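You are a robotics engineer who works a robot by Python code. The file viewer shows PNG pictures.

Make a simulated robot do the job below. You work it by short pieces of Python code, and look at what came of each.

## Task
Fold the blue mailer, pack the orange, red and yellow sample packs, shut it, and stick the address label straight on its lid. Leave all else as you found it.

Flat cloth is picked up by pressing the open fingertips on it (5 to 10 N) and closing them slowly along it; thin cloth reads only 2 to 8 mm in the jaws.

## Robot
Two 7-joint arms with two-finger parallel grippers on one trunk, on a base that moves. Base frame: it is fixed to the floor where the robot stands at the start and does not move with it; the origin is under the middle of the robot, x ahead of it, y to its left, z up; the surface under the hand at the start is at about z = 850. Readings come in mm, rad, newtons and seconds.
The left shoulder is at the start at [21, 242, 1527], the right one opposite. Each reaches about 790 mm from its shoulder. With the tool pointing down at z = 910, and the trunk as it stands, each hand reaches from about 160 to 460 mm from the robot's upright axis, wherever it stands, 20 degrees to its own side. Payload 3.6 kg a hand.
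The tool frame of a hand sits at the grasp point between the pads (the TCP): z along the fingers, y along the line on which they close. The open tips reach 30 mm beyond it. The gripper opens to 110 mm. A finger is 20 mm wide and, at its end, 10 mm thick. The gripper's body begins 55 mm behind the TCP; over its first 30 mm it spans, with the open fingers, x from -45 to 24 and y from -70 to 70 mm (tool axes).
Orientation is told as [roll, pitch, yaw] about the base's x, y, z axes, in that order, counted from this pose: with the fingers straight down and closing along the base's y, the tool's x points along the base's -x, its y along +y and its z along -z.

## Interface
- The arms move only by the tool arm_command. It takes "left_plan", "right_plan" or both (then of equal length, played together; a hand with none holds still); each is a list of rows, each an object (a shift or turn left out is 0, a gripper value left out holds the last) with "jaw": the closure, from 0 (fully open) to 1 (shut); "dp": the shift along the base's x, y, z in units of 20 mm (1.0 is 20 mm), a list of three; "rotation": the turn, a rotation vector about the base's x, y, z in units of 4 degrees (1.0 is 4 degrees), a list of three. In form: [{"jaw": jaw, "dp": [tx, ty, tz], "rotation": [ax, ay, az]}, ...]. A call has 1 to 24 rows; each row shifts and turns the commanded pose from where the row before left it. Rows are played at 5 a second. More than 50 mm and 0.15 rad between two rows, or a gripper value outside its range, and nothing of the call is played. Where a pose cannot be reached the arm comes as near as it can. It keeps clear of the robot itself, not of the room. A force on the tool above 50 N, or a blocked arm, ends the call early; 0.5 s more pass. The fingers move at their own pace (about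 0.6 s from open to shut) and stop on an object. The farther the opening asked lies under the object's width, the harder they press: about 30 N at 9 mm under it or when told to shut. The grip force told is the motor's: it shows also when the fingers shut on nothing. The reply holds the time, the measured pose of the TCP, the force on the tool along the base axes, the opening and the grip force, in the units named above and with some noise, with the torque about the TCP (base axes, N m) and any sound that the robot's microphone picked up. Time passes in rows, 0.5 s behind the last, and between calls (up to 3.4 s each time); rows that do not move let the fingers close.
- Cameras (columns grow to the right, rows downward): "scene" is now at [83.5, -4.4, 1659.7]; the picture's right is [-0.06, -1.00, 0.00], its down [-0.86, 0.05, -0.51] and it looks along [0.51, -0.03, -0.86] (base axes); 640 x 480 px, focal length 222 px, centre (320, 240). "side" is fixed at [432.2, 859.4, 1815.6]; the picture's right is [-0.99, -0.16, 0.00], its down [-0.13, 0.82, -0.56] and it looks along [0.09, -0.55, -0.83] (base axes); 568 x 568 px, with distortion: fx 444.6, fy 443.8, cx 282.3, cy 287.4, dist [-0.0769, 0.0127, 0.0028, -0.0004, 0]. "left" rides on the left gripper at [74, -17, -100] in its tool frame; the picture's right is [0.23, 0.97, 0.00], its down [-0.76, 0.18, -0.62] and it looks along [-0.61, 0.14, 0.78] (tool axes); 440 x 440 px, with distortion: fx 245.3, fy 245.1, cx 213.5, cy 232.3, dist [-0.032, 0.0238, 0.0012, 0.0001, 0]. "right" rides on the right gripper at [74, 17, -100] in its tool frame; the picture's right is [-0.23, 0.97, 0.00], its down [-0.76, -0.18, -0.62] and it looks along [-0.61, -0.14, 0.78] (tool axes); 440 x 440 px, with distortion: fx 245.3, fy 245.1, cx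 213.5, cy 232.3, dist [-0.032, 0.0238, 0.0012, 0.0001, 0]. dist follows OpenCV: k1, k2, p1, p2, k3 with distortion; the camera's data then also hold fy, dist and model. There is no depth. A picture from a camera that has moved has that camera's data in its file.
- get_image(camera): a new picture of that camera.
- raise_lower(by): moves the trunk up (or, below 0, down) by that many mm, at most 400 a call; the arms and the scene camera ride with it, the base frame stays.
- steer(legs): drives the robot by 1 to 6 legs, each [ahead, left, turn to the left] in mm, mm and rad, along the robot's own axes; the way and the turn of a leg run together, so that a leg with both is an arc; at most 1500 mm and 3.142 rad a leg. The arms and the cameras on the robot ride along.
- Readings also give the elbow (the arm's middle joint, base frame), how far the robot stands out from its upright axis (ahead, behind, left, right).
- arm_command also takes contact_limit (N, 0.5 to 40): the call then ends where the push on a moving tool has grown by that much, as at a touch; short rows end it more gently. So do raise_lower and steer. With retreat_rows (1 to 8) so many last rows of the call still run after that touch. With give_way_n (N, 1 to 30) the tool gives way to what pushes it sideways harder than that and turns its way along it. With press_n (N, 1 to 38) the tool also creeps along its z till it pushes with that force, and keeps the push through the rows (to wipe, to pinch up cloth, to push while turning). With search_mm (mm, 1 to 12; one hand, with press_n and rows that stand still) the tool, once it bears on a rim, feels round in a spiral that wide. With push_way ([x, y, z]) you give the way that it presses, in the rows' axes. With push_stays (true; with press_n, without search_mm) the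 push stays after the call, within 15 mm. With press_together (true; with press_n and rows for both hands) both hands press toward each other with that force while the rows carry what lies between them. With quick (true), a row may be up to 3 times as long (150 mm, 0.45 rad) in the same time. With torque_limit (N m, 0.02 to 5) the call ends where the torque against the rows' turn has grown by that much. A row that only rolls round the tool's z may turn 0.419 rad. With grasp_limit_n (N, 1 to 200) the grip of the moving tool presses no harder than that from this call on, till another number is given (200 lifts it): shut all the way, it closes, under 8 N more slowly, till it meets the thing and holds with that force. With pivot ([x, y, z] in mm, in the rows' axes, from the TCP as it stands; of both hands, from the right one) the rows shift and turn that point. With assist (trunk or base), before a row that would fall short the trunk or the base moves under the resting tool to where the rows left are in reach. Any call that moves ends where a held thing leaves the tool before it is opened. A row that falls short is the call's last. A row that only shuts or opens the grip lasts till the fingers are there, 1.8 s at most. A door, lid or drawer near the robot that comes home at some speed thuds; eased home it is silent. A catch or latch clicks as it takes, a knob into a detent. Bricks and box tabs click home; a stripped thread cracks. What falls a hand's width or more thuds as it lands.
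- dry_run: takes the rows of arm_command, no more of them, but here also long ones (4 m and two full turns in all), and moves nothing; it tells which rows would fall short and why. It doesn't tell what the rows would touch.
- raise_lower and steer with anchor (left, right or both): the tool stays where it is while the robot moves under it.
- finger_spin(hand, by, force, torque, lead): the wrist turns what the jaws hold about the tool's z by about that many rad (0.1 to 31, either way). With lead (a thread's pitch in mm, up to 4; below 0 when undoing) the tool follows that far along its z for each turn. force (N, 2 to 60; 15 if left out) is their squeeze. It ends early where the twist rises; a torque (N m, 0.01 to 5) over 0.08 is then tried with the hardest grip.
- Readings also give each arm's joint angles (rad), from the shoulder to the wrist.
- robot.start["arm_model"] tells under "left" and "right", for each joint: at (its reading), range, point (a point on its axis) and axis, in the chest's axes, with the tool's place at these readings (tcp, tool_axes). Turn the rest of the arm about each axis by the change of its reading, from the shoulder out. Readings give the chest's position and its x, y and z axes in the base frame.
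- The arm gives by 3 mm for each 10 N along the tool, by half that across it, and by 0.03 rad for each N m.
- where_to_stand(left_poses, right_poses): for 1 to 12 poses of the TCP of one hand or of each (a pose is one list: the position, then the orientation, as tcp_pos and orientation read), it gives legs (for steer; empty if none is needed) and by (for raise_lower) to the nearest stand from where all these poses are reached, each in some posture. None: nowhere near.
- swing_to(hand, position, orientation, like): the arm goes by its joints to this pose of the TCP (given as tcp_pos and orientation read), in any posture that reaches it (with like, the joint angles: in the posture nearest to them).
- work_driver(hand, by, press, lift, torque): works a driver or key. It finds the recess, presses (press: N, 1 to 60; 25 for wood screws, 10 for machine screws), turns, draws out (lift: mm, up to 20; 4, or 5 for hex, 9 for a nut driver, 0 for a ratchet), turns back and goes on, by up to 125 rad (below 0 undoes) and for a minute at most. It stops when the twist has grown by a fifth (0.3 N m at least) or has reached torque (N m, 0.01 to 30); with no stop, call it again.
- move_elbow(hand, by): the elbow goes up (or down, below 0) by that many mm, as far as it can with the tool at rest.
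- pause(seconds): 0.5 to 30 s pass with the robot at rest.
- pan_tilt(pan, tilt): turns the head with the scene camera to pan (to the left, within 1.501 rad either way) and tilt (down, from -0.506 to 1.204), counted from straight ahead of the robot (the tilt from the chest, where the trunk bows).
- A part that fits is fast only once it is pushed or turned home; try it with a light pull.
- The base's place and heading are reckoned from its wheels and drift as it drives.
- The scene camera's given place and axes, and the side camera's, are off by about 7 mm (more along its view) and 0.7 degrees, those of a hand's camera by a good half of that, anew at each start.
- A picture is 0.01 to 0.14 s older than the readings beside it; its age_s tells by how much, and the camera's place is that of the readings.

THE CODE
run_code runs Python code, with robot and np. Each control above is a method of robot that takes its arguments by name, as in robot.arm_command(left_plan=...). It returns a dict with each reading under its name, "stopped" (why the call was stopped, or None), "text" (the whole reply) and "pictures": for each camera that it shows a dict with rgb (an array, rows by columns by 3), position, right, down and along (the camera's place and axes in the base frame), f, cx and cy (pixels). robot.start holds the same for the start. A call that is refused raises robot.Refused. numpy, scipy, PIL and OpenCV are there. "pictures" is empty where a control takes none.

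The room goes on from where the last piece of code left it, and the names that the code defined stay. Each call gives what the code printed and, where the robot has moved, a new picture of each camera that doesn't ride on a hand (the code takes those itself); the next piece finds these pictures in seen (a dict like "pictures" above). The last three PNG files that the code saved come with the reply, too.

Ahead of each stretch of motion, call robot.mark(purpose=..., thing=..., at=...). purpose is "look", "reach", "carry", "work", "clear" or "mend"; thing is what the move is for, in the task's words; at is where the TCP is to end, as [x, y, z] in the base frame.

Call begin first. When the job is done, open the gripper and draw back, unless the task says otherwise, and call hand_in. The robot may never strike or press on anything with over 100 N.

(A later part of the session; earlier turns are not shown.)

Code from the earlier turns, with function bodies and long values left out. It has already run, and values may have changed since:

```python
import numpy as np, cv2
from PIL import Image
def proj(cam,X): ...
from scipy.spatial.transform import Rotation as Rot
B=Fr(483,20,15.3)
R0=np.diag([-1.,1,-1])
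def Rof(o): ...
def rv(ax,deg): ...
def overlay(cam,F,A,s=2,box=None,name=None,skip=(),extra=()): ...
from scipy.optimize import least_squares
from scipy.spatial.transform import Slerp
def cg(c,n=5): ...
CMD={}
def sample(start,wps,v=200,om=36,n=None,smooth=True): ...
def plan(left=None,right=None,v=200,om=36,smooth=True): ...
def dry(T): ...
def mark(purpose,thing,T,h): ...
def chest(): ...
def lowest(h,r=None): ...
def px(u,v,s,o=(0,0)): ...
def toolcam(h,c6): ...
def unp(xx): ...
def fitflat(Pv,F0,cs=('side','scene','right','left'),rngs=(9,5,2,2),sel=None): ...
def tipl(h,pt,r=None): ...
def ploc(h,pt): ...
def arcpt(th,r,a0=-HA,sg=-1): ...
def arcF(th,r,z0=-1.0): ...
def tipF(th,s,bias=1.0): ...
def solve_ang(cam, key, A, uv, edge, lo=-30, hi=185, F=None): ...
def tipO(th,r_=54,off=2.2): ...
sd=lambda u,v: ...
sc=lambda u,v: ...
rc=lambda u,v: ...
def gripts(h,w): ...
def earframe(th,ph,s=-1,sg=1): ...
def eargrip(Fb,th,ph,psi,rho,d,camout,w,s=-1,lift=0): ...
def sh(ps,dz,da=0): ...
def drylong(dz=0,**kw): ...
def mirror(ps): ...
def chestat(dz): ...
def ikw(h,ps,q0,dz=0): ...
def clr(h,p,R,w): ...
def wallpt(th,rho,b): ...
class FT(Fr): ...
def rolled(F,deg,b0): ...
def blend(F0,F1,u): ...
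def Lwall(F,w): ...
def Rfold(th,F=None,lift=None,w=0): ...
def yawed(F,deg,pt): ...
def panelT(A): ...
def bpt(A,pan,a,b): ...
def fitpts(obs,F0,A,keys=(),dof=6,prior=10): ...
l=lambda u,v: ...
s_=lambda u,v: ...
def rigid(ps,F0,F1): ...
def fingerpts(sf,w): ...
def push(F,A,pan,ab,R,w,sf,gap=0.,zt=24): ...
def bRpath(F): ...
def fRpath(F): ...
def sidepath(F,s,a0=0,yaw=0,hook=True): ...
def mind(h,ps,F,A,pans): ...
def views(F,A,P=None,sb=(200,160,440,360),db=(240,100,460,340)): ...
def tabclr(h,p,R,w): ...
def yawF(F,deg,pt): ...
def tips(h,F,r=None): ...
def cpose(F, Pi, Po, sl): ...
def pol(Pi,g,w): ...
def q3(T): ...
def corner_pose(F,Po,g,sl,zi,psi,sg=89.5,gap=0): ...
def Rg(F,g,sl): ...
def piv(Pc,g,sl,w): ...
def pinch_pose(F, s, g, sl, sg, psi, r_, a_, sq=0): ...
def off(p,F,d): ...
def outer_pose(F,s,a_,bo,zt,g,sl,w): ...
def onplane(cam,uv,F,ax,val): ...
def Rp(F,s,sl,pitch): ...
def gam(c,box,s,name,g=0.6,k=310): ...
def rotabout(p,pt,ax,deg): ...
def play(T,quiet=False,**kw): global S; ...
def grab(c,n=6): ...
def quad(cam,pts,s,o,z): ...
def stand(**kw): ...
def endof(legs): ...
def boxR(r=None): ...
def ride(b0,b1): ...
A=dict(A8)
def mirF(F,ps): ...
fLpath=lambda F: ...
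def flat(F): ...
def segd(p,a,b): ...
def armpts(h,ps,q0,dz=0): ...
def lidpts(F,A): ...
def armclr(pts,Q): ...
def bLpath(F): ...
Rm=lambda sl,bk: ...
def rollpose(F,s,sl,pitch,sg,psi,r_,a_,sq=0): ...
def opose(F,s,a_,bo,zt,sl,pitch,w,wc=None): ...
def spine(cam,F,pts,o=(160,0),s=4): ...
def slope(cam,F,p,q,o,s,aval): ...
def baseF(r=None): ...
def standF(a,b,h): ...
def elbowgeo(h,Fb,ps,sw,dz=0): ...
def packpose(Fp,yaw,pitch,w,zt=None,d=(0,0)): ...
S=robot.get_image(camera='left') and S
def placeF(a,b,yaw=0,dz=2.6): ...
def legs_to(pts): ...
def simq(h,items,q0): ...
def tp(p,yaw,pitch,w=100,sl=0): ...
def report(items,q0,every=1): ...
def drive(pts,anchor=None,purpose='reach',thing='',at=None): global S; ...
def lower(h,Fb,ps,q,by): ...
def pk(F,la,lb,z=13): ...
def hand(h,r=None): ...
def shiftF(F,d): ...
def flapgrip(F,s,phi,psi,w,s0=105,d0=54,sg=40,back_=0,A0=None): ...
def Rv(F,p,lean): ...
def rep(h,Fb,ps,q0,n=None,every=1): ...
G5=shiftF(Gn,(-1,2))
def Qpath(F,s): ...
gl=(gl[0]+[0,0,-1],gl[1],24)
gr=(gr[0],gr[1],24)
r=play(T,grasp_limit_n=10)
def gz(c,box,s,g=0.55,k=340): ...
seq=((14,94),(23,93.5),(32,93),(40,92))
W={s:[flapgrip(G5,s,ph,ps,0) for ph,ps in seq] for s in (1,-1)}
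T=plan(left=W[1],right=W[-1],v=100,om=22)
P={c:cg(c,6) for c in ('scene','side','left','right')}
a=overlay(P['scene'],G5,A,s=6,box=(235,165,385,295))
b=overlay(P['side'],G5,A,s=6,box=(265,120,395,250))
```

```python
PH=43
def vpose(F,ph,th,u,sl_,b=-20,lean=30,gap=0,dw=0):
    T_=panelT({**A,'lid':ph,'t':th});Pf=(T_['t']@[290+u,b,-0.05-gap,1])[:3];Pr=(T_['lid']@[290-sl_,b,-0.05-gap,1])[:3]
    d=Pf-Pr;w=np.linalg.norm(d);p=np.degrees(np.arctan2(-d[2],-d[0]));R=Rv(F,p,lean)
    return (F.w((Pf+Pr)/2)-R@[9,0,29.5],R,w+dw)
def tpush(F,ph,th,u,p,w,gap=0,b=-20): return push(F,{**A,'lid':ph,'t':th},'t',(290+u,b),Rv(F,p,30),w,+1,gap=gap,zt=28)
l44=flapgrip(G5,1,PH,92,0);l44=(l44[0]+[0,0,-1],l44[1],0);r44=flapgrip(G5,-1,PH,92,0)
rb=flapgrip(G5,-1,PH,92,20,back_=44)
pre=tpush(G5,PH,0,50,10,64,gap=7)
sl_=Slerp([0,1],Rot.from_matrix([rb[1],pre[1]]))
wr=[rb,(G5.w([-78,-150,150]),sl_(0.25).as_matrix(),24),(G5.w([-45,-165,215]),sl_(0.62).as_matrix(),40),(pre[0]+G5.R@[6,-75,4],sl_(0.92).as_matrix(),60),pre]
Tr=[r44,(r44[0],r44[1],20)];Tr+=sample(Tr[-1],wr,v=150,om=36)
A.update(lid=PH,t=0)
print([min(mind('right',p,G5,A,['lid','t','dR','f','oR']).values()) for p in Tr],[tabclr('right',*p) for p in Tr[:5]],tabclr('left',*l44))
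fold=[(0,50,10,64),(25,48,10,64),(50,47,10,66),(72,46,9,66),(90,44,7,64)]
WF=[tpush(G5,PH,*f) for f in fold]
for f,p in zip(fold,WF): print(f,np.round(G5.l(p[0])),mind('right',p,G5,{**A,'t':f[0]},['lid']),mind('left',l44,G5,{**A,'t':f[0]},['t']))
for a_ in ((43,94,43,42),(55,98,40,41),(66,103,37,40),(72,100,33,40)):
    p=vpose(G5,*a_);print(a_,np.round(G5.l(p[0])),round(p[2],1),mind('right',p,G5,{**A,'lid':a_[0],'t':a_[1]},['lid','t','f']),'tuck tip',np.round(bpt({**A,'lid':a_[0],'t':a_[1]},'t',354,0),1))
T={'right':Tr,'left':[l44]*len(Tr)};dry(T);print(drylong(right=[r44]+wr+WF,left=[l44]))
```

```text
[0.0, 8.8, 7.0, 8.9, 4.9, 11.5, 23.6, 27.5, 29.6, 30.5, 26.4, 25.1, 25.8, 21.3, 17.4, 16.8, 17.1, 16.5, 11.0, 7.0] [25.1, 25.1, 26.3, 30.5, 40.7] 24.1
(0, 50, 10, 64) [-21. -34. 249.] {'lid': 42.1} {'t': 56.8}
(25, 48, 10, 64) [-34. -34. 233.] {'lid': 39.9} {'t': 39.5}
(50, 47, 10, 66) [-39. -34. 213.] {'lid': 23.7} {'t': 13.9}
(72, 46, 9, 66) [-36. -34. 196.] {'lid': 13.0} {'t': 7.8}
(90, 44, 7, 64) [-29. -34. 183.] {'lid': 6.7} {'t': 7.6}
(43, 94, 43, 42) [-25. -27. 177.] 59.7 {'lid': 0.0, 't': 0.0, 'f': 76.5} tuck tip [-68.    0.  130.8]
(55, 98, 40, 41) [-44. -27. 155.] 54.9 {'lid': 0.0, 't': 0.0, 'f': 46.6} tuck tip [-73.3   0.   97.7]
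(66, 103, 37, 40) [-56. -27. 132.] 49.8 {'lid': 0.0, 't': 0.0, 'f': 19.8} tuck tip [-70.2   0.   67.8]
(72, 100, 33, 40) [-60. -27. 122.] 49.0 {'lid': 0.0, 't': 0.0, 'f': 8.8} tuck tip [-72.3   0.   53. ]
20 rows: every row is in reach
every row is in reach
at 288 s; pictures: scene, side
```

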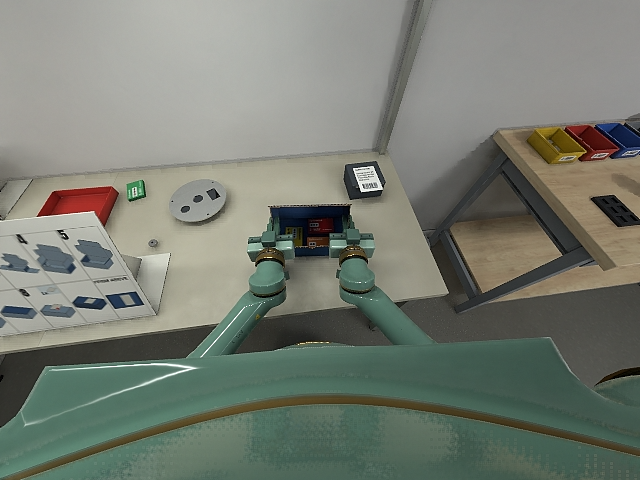

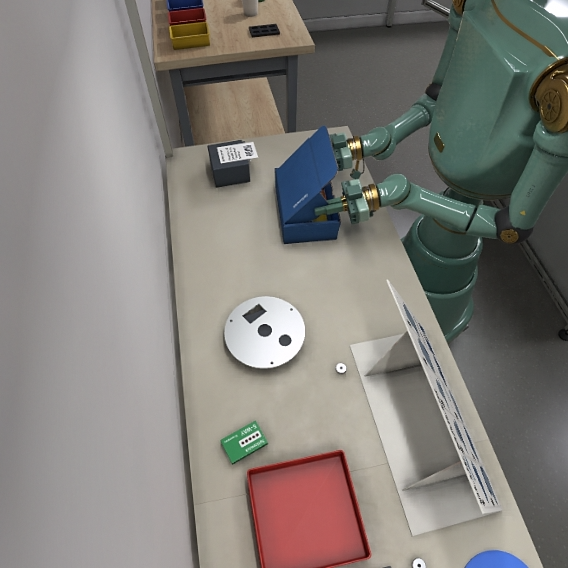

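```python
rb=flapgrip(G5,-1,PH,92,20,back_=48);wr[0]=rb;wr[1]=(G5.w([-84,-150,150]),wr[1][1],24)
r44=(r44[0]+B.R@[1,0,0],r44[1],0)
Tr=[r44,(r44[0],r44[1],20)];Tr+=sample(Tr[-1],wr,v=150,om=36)
T=q3({'right':Tr,'left':[l44]*len(Tr)});print([min(mind('right',p,G5,A,['lid','t','dR','f','oR']).values()) for p in Tr])
if dry(T):
    mark('reach','blue mailer: tuck flap',T,'right');play(T)
P={c:cg(c,6) for c in ('scene','side','left','right')}
a=overlay(P['scene'],G5,A,s=6,box=(235,165,385,295));b=overlay(P['side'],G5,A,s=6,box=(265,100,395,230));Image.fromarray(np.hstack([a,b])).save('a.png')
Image.fromarray(np.hstack([overlay(P[c],G5,A,s=2) for c in ('left','right')])).save('c.png')
```

```text
[0.0, 8.8, 6.9, 8.6, 8.2, 14.7, 26.0, 31.5, 32.8, 32.6, 27.3, 25.1, 25.8, 21.7, 17.5, 17.0, 17.0, 16.5, 11.1, 7.0]
20 rows: every row is in reach
t 293.0 stopped None
left B [-27.6  15.5 113.1] rpy [-11.2 -82.8  12.5] F [-0.9  0.2  1.9] M [ 0.08 -0.05  0.01] open 2.4 13.2 elb [-447.  182.  185.] q [-0.03  0.14 -0.64  1.64 -1.19 -0.77  1.75]
right B [  -7.  -119.5  253.3] rpy [-11.6 -29.6  96. ] F [-0.5  0.2  0. ] M [0.01 0.01 0.02] open 63.5 0.1 elb [-173. -468.  427.] q [ 1.35  0.57 -1.48  1.74  1.73 -1.19 -0.13]
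  > left joints allow a turn about the tool's z of: [6.283, -1.222]
  > right joints allow a turn about the tool's z of: [3.142, -2.793]
  > stops so far: 2, the hardest at 51 N
  right meas-cmd [-0.8  1.5 -1.1] [ 0.1 -0.   0.2]
  left meas-cmd [-1.  -0.6  2. ] [-0. -0. -0.]
at 293 s; pictures: scene, side, a.png, c.png
```

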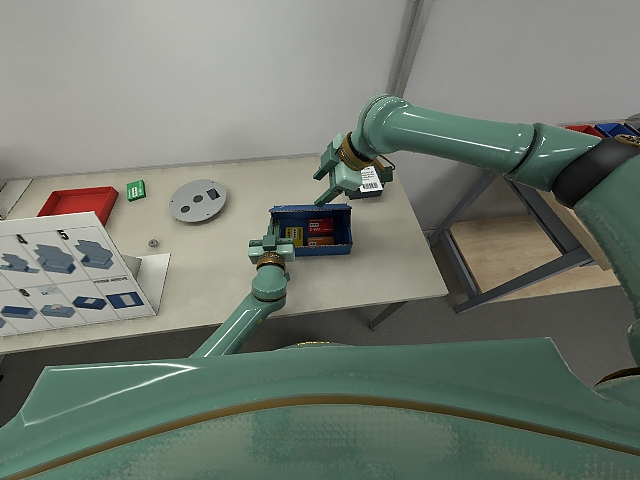

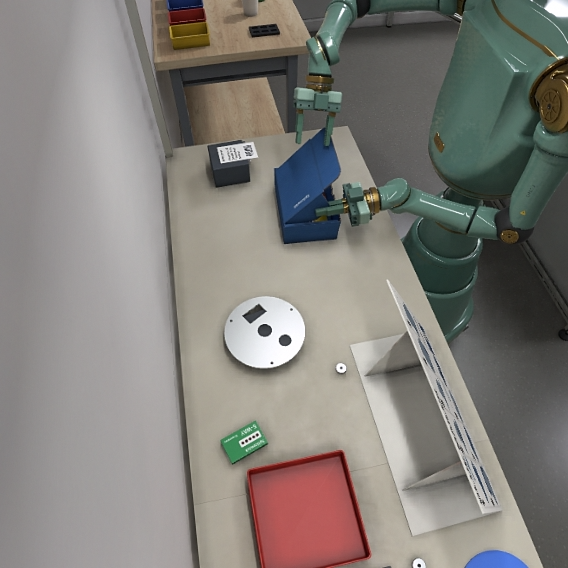

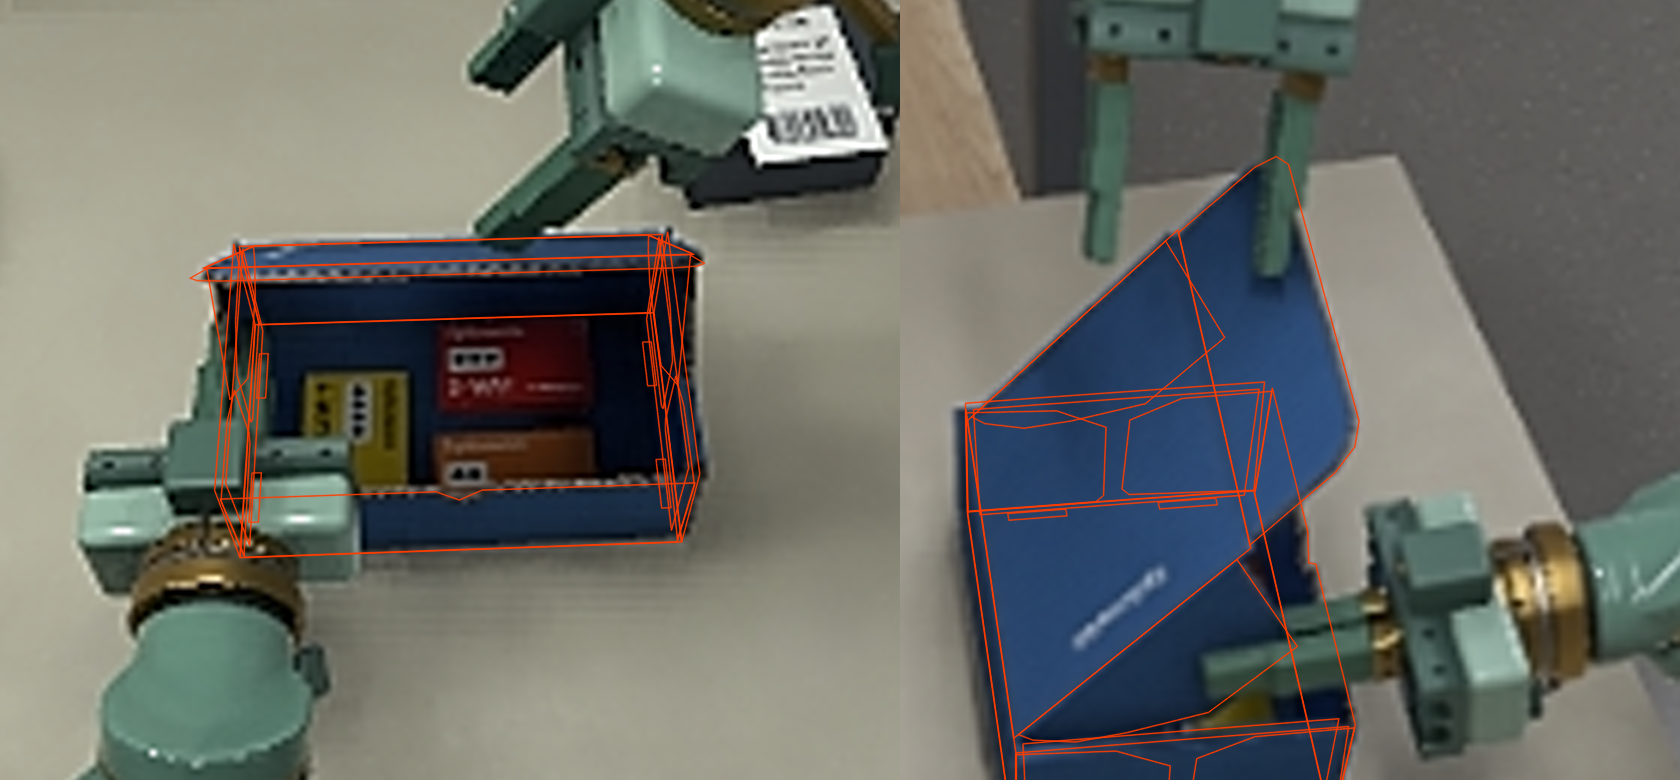

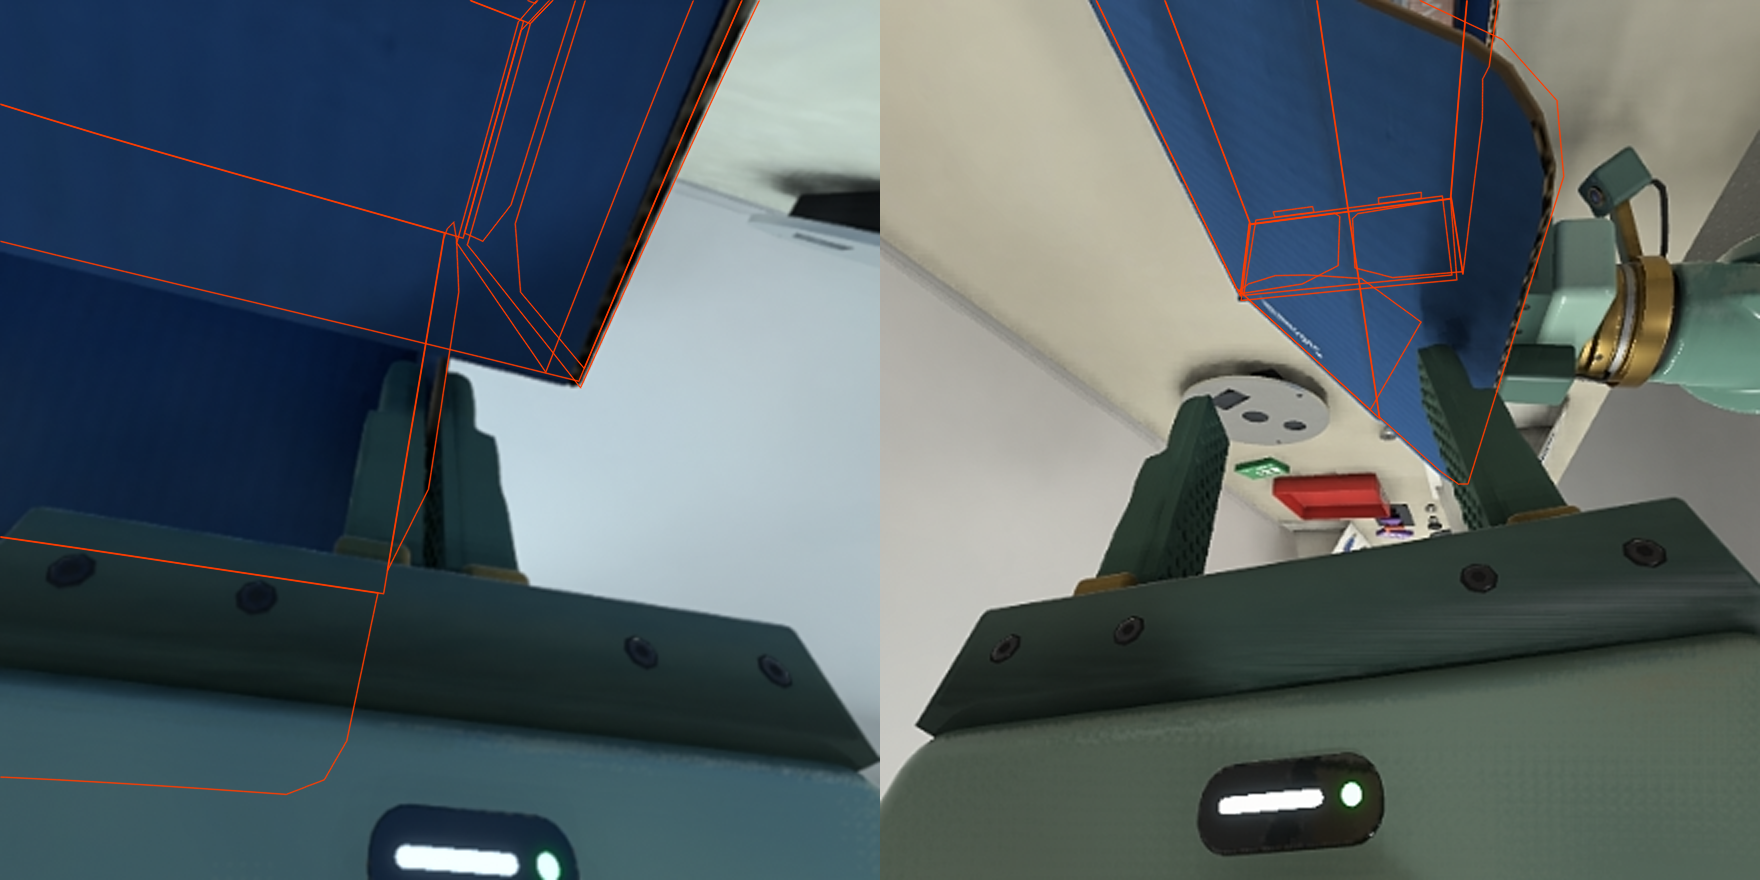

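```python
WF=[tpush(G5,PH,*f) for f in ((12,49,10,64),(32,48,10,64),(52,47,10,66),(72,46,8,66))]+[vpose(G5,PH,92,44,44,dw=1.5)]
T=q3(plan(right=WF,v=60))
if dry(T):
    mark('work','blue mailer: fold the tuck flap',T,'right');play(T)
A.update(t=92)
P={c:cg(c,6) for c in ('scene','side','left','right')}
a=overlay(P['scene'],G5,A,s=6,box=(235,165,385,295));b=overlay(P['side'],G5,A,s=6,box=(265,120,395,250));Image.fromarray(np.hstack([a,b])).save('a.png')
Image.fromarray(np.hstack([overlay(P[c],G5,A,s=2) for c in ('left','right')])).save('c.png')
```

```text
9 rows: every row is in reach
t 295.5 stopped None
left B [-27.2  15.6 111.4] rpy [-11.2 -82.8  12.8] F [1.4 1.1 0.6] M [ 0.07 -0.06  0.08] open 2.4 13.1 elb [-447.  178.  187.] q [-0.02  0.14 -0.64  1.63 -1.2  -0.77  1.76]
right B [ -15.9 -114.1  180.6] rpy [  1.1 -30.2  89.6] F [-1.1 -0.5  5.2] M [0.04 0.04 0.06] open 64.6 2.6 elb [-173. -446.  390.] q [ 1.23  0.49 -1.5   1.54  1.86 -1.18 -0.28]
  > right joints allow a turn about the tool's z of: [4.014, -2.793]
  > stops so far: 2, the hardest at 51 N
  right meas-cmd [-1.5 -0.1  3.3] [ 0.2 -0.   0.1]
at 295 s; pictures: scene, side, a.png, c.png
```

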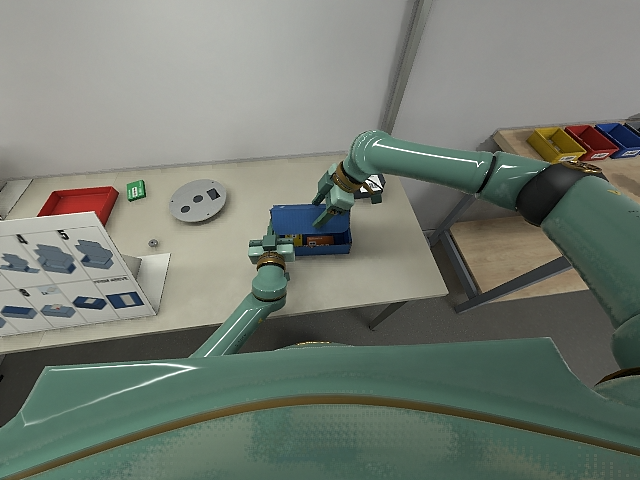

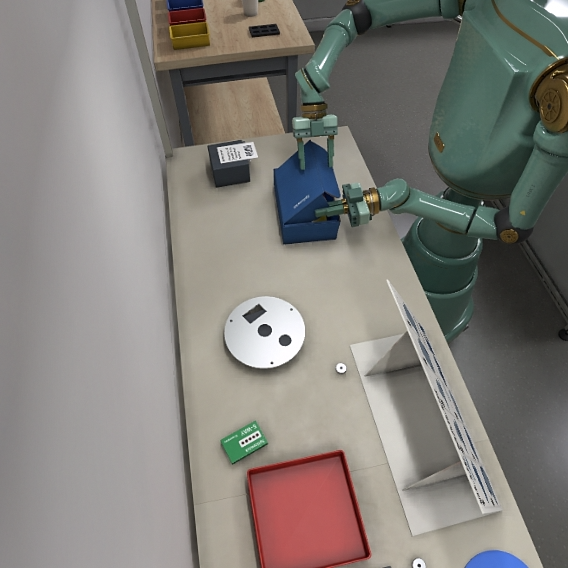

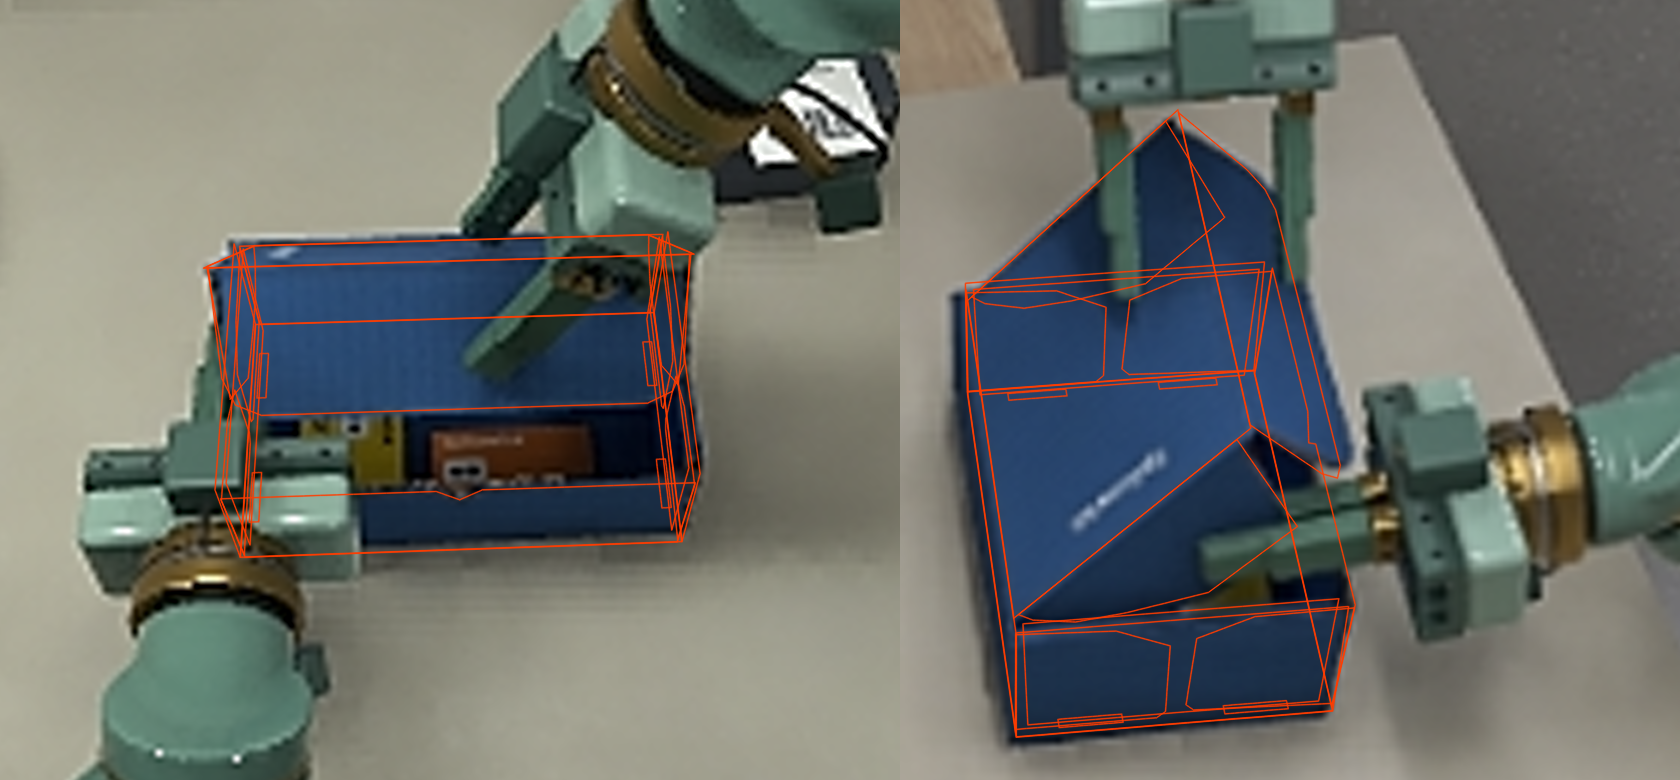

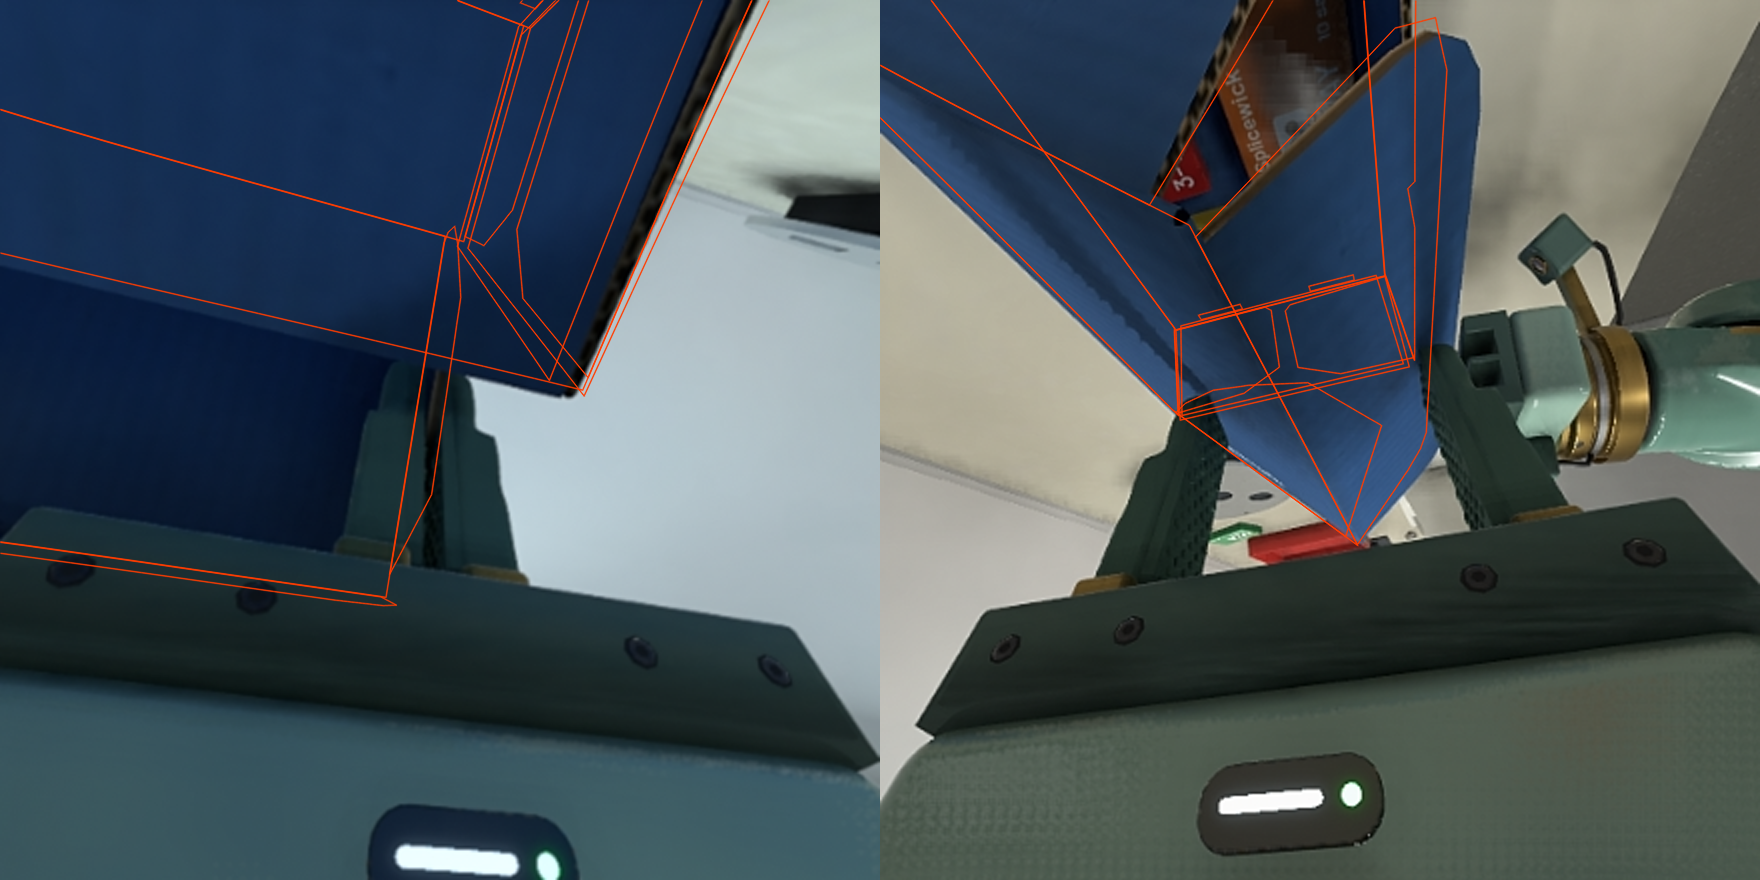

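```python
Rc_=P['right'];L=P['left'];Sd=P['side'];Sc=P['scene']
def linefit(cam,F,A_,pan,p0,p1,uvs):
    Q=proj(cam,F.w(np.array([bpt(A_,pan,*(np.array(p0)*(1-t)+np.array(p1)*t)) for t in np.linspace(0,1,40)])))
    out=[]
    for uv in uvs:
        i=min(np.argmin(np.linalg.norm(Q-uv,axis=1)),38);d=Q[i+1]-Q[i];d/=np.linalg.norm(d);e=np.array(uv)-Q[i];out.append(e[0]*d[1]-e[1]*d[0])
    return out
def fit2(pts,lines,F0,A_,keys):
    def mk(z): return FT(F0.w([z[0],z[1],0]),F0.R@rv([0,0,1],z[2])),{**A_,**{k:A_[k]+z[3+i] for i,k in enumerate(keys)}}
    def res(z):
        F_,Ax=mk(z);r=[proj(c,F_.w(bpt(Ax,*m)))-uv for c,m,uv in pts]+[np.array(linefit(c,F_,Ax,*l)) for c,*l in lines]+[z/20]
        return np.concatenate(r)
    s=least_squares(res,np.zeros(3+len(keys)),loss='soft_l1');F_,Ax=mk(s.x);print('fit',np.round(s.x[:3],1),{k:round(float(Ax[k]),1) for k in keys},np.round(s.fun[:-len(s.x)],1));return F_,Ax
h=lambda u,v:px(u-880,v,2)
sd_=lambda u,v:px(u-900,v,6,(265,120))
Sd2=dict(Sd);Sd2['position']=Sd['position']+B.R@[-1,-2,0]
pts=[(Rc_,('lid',290,-105),h(1184,217)),(Rc_,('lid',290,105),h(1358,541)),(L,('oL',-74.5,188),px(571,393,2)),(Sd2,('oL',74.5,115.5),sd_(1012,743)),(Sd2,('oL',-74.5,115.5),sd_(1329,714)),(Sd2,('oR',74.5,-188),sd_(955,294))]
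lines=[(Rc_,'t',(354,-85),(354,85),[h(1478,100),h(1472,200),h(1465,300)]),(Rc_,'t',(292,-101),(338,-101),[h(1260,180),h(1380,66)]),(Sc,'f',(-145,-100),(-145,100),[px(400,485,6,(235,165)),px(620,478,6,(235,165))])]
G6,A6=fit2(pts,lines,G5,A,('lid','t'))
print(tips('right',G6));print(mind('right',(np.array(S['right_tcp_pos']),Rof(S['right_orientation']),S['right_opening']),G6,A6,['lid','t']))
overlay(Rc_,G6,A6,s=2,name='a.png')
```

```text
fit [ 1.8 -0.3  0.5] {'lid': 44.1, 't': 82.3} [-0.9 -1.5  0.3  0.2  2.4  0.4  0.  -0.5 -0.1 -0.3  0.5 -1.4 -1.4  1.4  3.6 -0.5  1.6 -0.6 -0.3]
{'+tip': [-60.6, -11.3, 154.7], '-tip': [4.0, -11.6, 153.6], '+mid': [-60.2, -26.3, 180.7], '-mid': [4.4, -26.7, 179.5]}
{'lid': 1.8, 't': 0.0}
at 295 s; pictures: a.png
```

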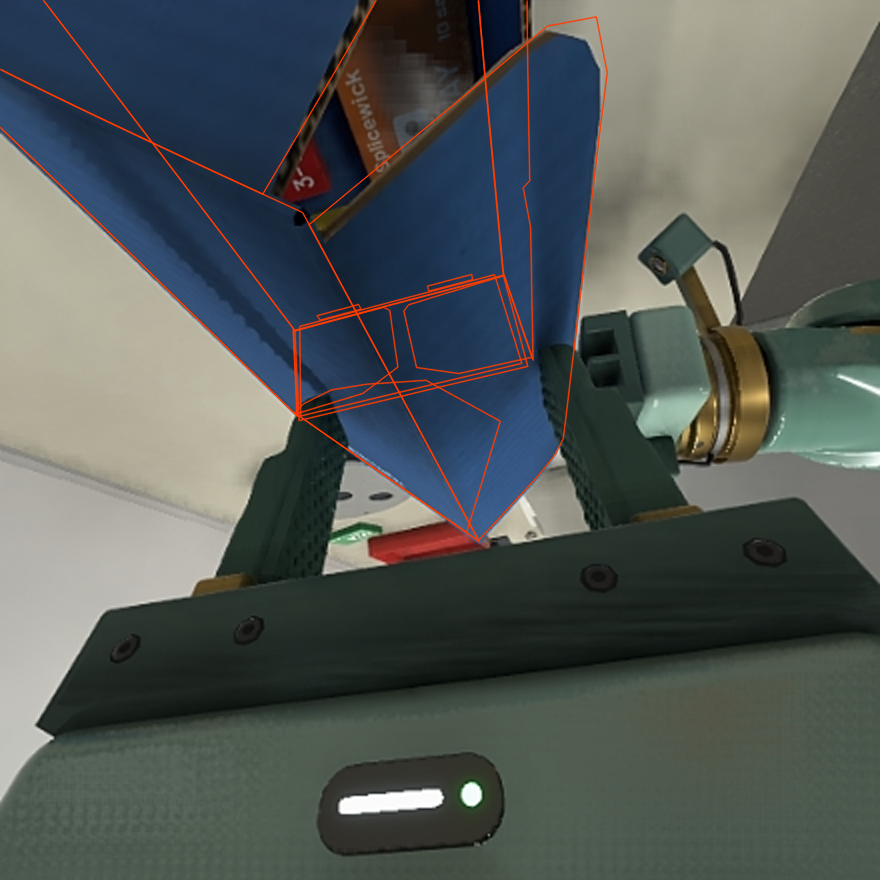

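```python
A.update(lid=44,t=82)
lb=flapgrip(G5,1,PH,92,20,back_=50);lb=(lb[0]+[0,0,-1],lb[1],20)
Rl=G6.R@rv([0,0,1],-20)@rv([0,1,0],-55)@R0
wl=[lb,(G6.w([-88,150,135]),Slerp([0,1],Rot.from_matrix([lb[1],Rl]))(0.4).as_matrix(),20),(G6.w([-60,190,150]),Rl,20)]
Tl=[(l44[0],l44[1],20)]+sample((l44[0],l44[1],20),wl,v=120,om=30)
bias=G6.R@[1,0,-2.5]
WV=[vpose(G6,*a_,dw=-1.5) for a_ in ((47,89,44,43),(52,97,42,42),(58,104,40,41))];WV=[(p+bias,R,w) for p,R,w in WV]
Tr=[CMD['right']]*4+sample(CMD['right'],WV,v=40,om=14)
N=max(len(Tl),len(Tr));T=q3({'left':Tl+[Tl[-1]]*(N-len(Tl)),'right':Tr+[Tr[-1]]*(N-len(Tr))})
print([min(mind('left',p,G6,A,['t','dL','f','oL']).values()) for p in Tl],[round(p[2],1) for p in T['right']])
if dry(T):
    mark('work','blue mailer: guide the tuck flap in',T,'right');play(T,grasp_limit_n=20)
A.update(lid=58,t=104)
P={c:cg(c,6) for c in ('scene','side','left','right')}
a=overlay(P['scene'],G6,A,s=6,box=(235,165,385,295));b=overlay(P['side'],G6,A,s=6,box=(265,120,395,250));Image.fromarray(np.hstack([a,b])).save('a.png')
Image.fromarray(np.hstack([overlay(P[c],G6,A,s=2) for c in ('left','right')])).save('c.png')
```

```text
[8.2, 6.4, 7.6, 9.3, 13.0, 28.1, 39.9, 48.9, 55.4, 57.6] [np.float64(64.3), np.float64(64.3), np.float64(64.3), np.float64(64.3), np.float64(64.3), np.float64(64.3), np.float64(59.9), np.float64(59.9), np.float64(56.1), np.float64(56.1), np.float64(50.2), np.float64(50.2), np.float64(50.2)]
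13 rows: every row is in reach
t 298.9 stopped None
left B [-50.1 101.8 151.5] rpy [  0.1 -55.2 -19.3] F [ 0.4 -0.2 -0.2] M [ 0.01 -0.01 -0.03] open 19.4 0.1 elb [-402.  359.  263.] q [ 0.15  0.77 -0.69  2.12  0.33 -0.97  0.98]
right B [ -35.3 -113.6  146. ] rpy [-21.7 -28.  101.2] F [-1.2  0.1  2. ] M [0.01 0.05 0.  ] open 49.6 0.1 elb [-200. -469.  359.] q [ 1.1   0.57 -1.55  1.79  1.19 -0.96 -0.08]
  > left joints allow a turn about the tool's z of: [5.411, -2.443]
  > right joints allow a turn about the tool's z of: [3.665, -4.189]
  > stops so far: 2, the hardest at 51 N
  left meas-cmd [-0.4 -0.4  1. ] [-0.  -0.2  0.3]
  right meas-cmd [-1.   1.   0.4] [-0.2  0.   0.1]
at 299 s; pictures: scene, side, a.png, c.png
```

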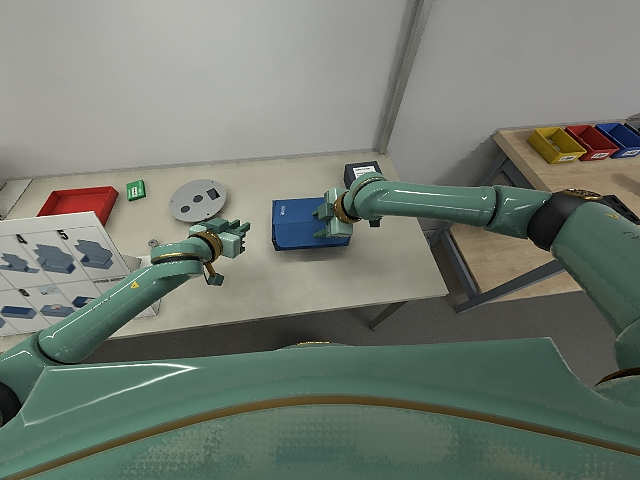

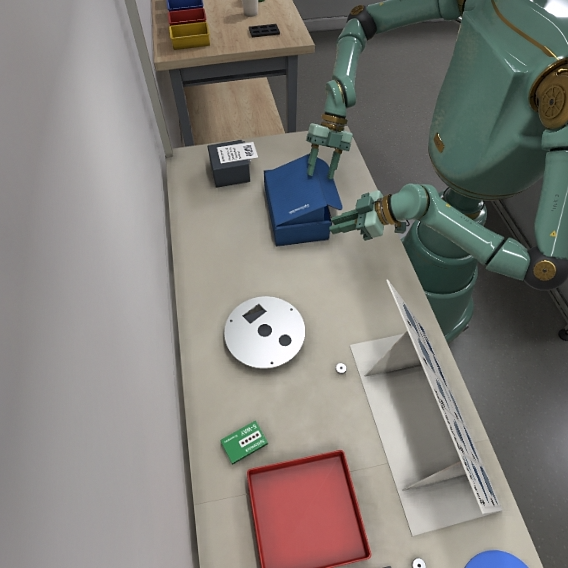

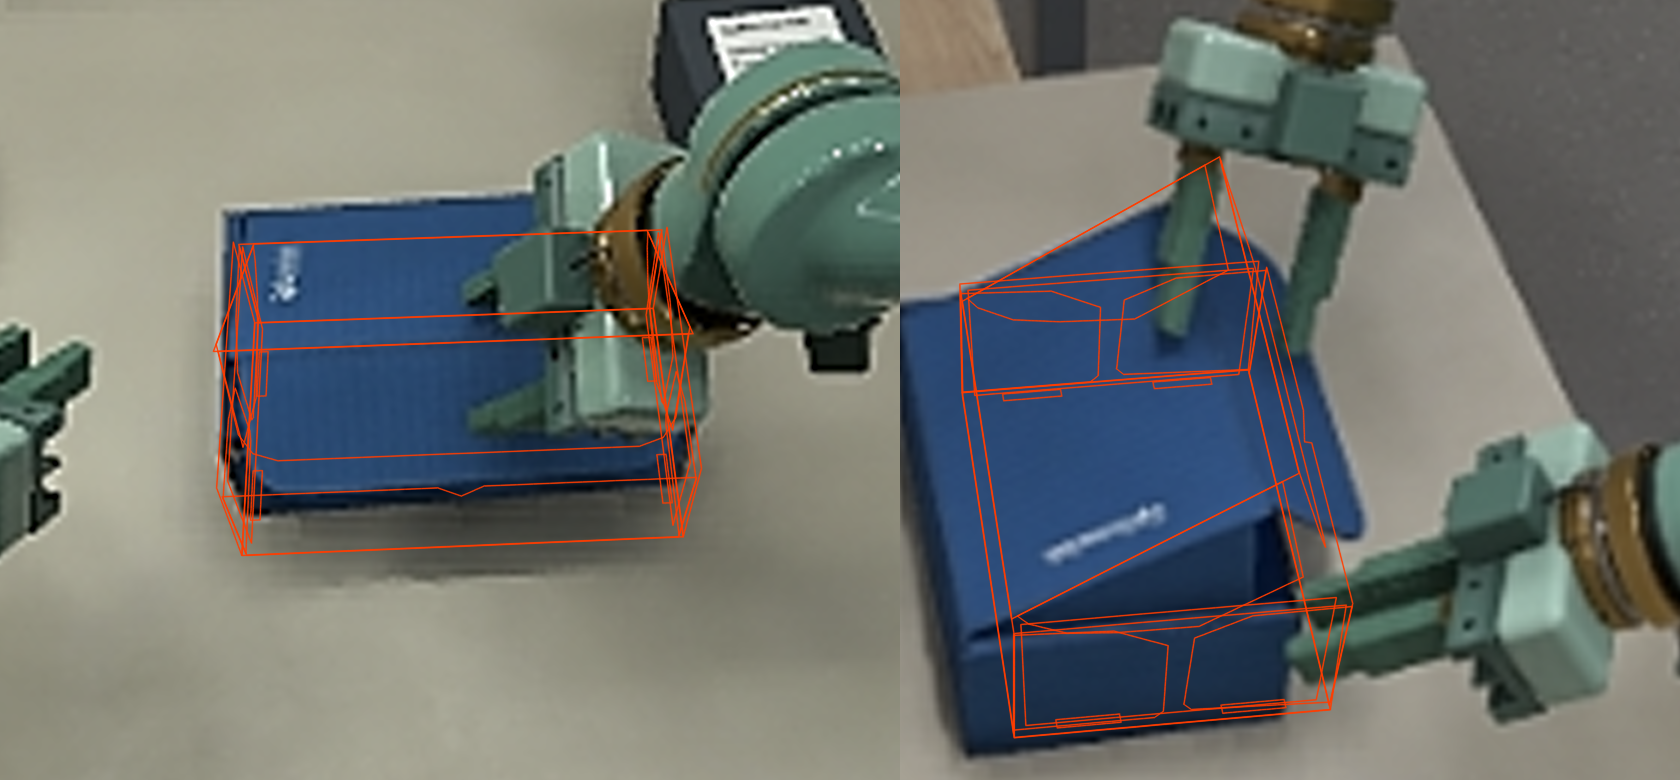

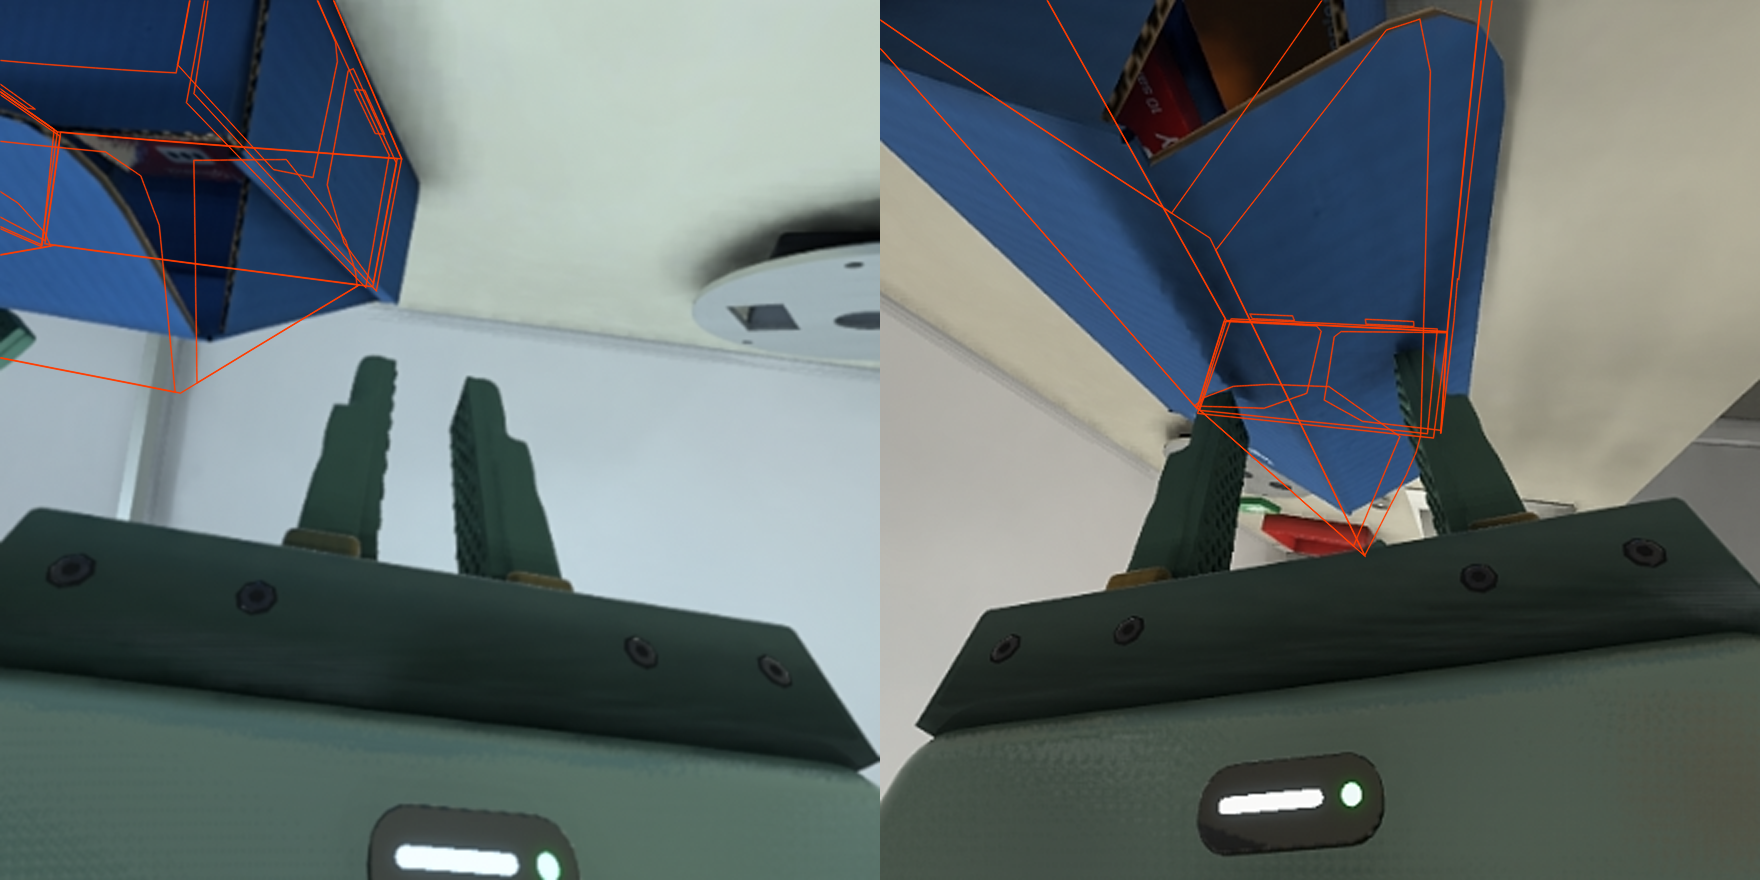

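```python
Rc_=P['right'];L=P['left'];Sd=P['side'];Sc=P['scene'];Sd2=dict(Sd);Sd2['position']=Sd['position']+B.R@[-1,-2,0]
pts=[(Rc_,('lid',290,-105),h(1128,134)),(Rc_,('lid',290,105),h(1349,513)),(L,('lid',290,105),px(208,339,2)),(L,('oL',74.5,188),px(396,303,2)),(L,('oL',74.5,115.5),px(418,183,2)),
     (Sd2,('oL',74.5,115.5),sd_(968,755)),(Sd2,('oL',-74.5,115.5),sd_(1283,723)),(Sc,('oL',74.5,188),px(225,212,6,(235,165)))]
lines=[(Rc_,'t',(354,-85),(354,85),[h(1503,100),h(1492,200),h(1470,380)]),(Sc,'t',(354,-85),(354,85),[px(300,502,6,(235,165)),px(600,487,6,(235,165))])]
G7,A7=fit2(pts,lines,shiftF(flat(G6),(28,0)),{**A,'lid':66,'t':62},('lid','t'));A.update(A7)
print(np.round(B.l(G7.o),1),round(np.degrees(np.arctan2(*(B.R.T@G7.R)[1::-1,0])),1),tips('right',G7),np.round(bpt(A,'t',354,0),1))
Fb=baseF();c0,Rc0=chest();CH=(Fb.l(c0),Fb.R.T@Rc0)
def backstop(F,A_,b,z,p,lam,yaw=-90,w=2,gap=0):
    R=F.R@rv([0,1,0],-p)@rv([1,0,0],-lam)@rv([0,0,1],yaw)@R0
    fp=np.vstack([fingerpts(1,w),fingerpts(-1,w)]);fp=np.vstack([fp,fp+[0,0,-1.2]])
    L_=(fp-[0,0,30])@(F.R.T@R).T+[0,b,z];m=L_[:,2]<72.8
    a=75.65+gap-L_[m,0].min();return (F.w([a,b,z])-R@[0,0,30],R,w)
best=[]
for yaw in (-90,-60,-120):
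  for b in (30,45,60):
    for p in (10,18,25,32):
      for lam in (25,35,45,55):
        ps=backstop(G7,A,b,52,p,lam,yaw);D,_=elbowgeo('left',Fb,ps,0)
        if D<592:
            G_=np.vstack([v for k,v in gripts('left',2).items() if k!='fing']+[np.array([[x,y,-55.] for x in (-24,0,24) for y in np.linspace(-55,55,12)])]);Ql=G7.l(G_@ps[1].T+ps[0]);Tl_=panelT(A)['lid'];Ll=(Ql-Tl_[:3,3])@Tl_[:3,:3]
            dx=np.maximum(np.maximum(145-Ll[:,0],Ll[:,0]-290),0);dy=np.maximum(np.abs(Ll[:,1])-117,0);dz=np.maximum(-Ll[:,2],0)
            best.append((round(float(np.sqrt(dx**2+dy**2+dz**2).min()),1),round(D),yaw,b,p,lam))
print(sorted([x for x in best if x[0]>4],key=lambda x:x[1])[:25])
```

```text
fit [-2.7  2.4  2.3] {'lid': 67.0, 't': 58.1} [-0.1 -0.2  1.   1.3  1.7 -0.4 -0.7  0.4  0.2 -1.1  0.2 -0.4  0.3 -1.4  0.1 -0.1 -0.3  0.3 -0.   1.6  2.9]
[ 37.1 -84.9   0.5] 2.8 {'+tip': [-88.1, -9.7, 112.8], '-tip': [-41.3, -11.5, 129.0], '+mid': [-97.2, -24.3, 137.4], '-mid': [-50.3, -26.0, 153.6]} [-111.3    0.    91.5]
[(4.9, 582, -90, 60, 18, 25), (8.4, 584, -120, 60, 18, 25), (4.9, 585, -90, 45, 18, 25), (12.8, 585, -60, 60, 18, 25), (8.4, 587, -120, 45, 18, 25), (4.9, 588, -90, 30, 18, 25), (12.8, 588, -60, 45, 18, 25), (7.0, 590, -90, 60, 18, 35), (12.8, 591, -60, 30, 18, 25), (8.4, 591, -120, 30, 18, 25)]
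at 299 s; pictures: none, as the robot has not moved
```

```python
G7=flat(G7)
bs=backstop(G7,A,40,53,18,25,-60,w=0);bs0=off(bs,G7,[4,0,0])
sl_=Slerp([0,1],Rot.from_matrix([CMD['left'][1],bs[1]]))
wl=[(G7.w([10,150,158]),sl_(0.6).as_matrix(),6),(bs0[0]+G7.R@[-4,14,42],bs[1],0),bs0]
T=q3(plan(left=wl,v=130,om=32));print([min(mind('left',p,G7,A,['lid','t','b','dL','oL']).values()) for p in T['left']])
def fpose(F,ph,th,u,p,w,b=-15,lean=30):
    T_=panelT({**A,'lid':ph,'t':th});R=Rv(F,p,lean);return (F.w((T_['t']@[290+u,b,-0.05,1])[:3])-R@[9,w/2,29.5],R,w)
for u in (32,34,36,38): print(u,np.round(G7.l(fpose(G7,67,58,u,19,49.6)[0])-G7.l(S['right_tcp_pos']),1))
if dry(T):
    mark('reach','blue mailer: back it from behind',T,'left');play(T)
P={c:cg(c,6) for c in ('scene','side','left','right')}
a=overlay(P['scene'],G7,A,s=6,box=(235,165,385,295));b=overlay(P['side'],G7,A,s=6,box=(245,120,375,250));Image.fromarray(np.hstack([a,b])).save('a.png')
Image.fromarray(np.hstack([overlay(P[c],G7,A,s=2) for c in ('left','right')])).save('c.png');print(tips('left',G7))
```

```text
[55.9, 52.0, 47.9, 43.5, 39.5, 36.5, 34.4, 34.1, 28.9, 21.1, 11.8, 4.1]
32 [1.6 3.2 1.8]
34 [-0.1  3.2  0.7]
36 [-1.7  3.2 -0.5]
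38 [-3.3  3.2 -1.6]
12 rows: every row is in reach
t 301.8 stopped None
left B [129.7 -28.1  80.4] rpy [  4.5 -29.9 -62.4] F [-0.7  0.3  0.1] M [0.04 0.02 0.02] open 0.0 8.5 elb [-183.  156.  332.] q [ 1.01  0.08 -1.06  0.63  1.44 -1.02 -0.46]
right B [ -35.3 -113.6  145.9] rpy [-21.7 -28.  101.2] F [-0.6  0.1  2. ] M [ 0.02  0.07 -0.02] open 49.7 0.1 elb [-200. -469.  359.] q [ 1.1   0.57 -1.55  1.79  1.19 -0.96 -0.08]
  > left joints allow a turn about the tool's z of: [2.443, -3.491]
  > stops so far: 2, the hardest at 51 N
  left meas-cmd [-1.2 -0.4  1. ] [0.3 0.1 0.1]
{'+tip': [103.6, 39.7, 54.0], '-tip': [103.6, 39.7, 54.0], '+mid': [95.2, 52.3, 79.9], '-mid': [95.2, 52.3, 79.9]}
at 302 s; pictures: scene, side, a.png, c.png
```

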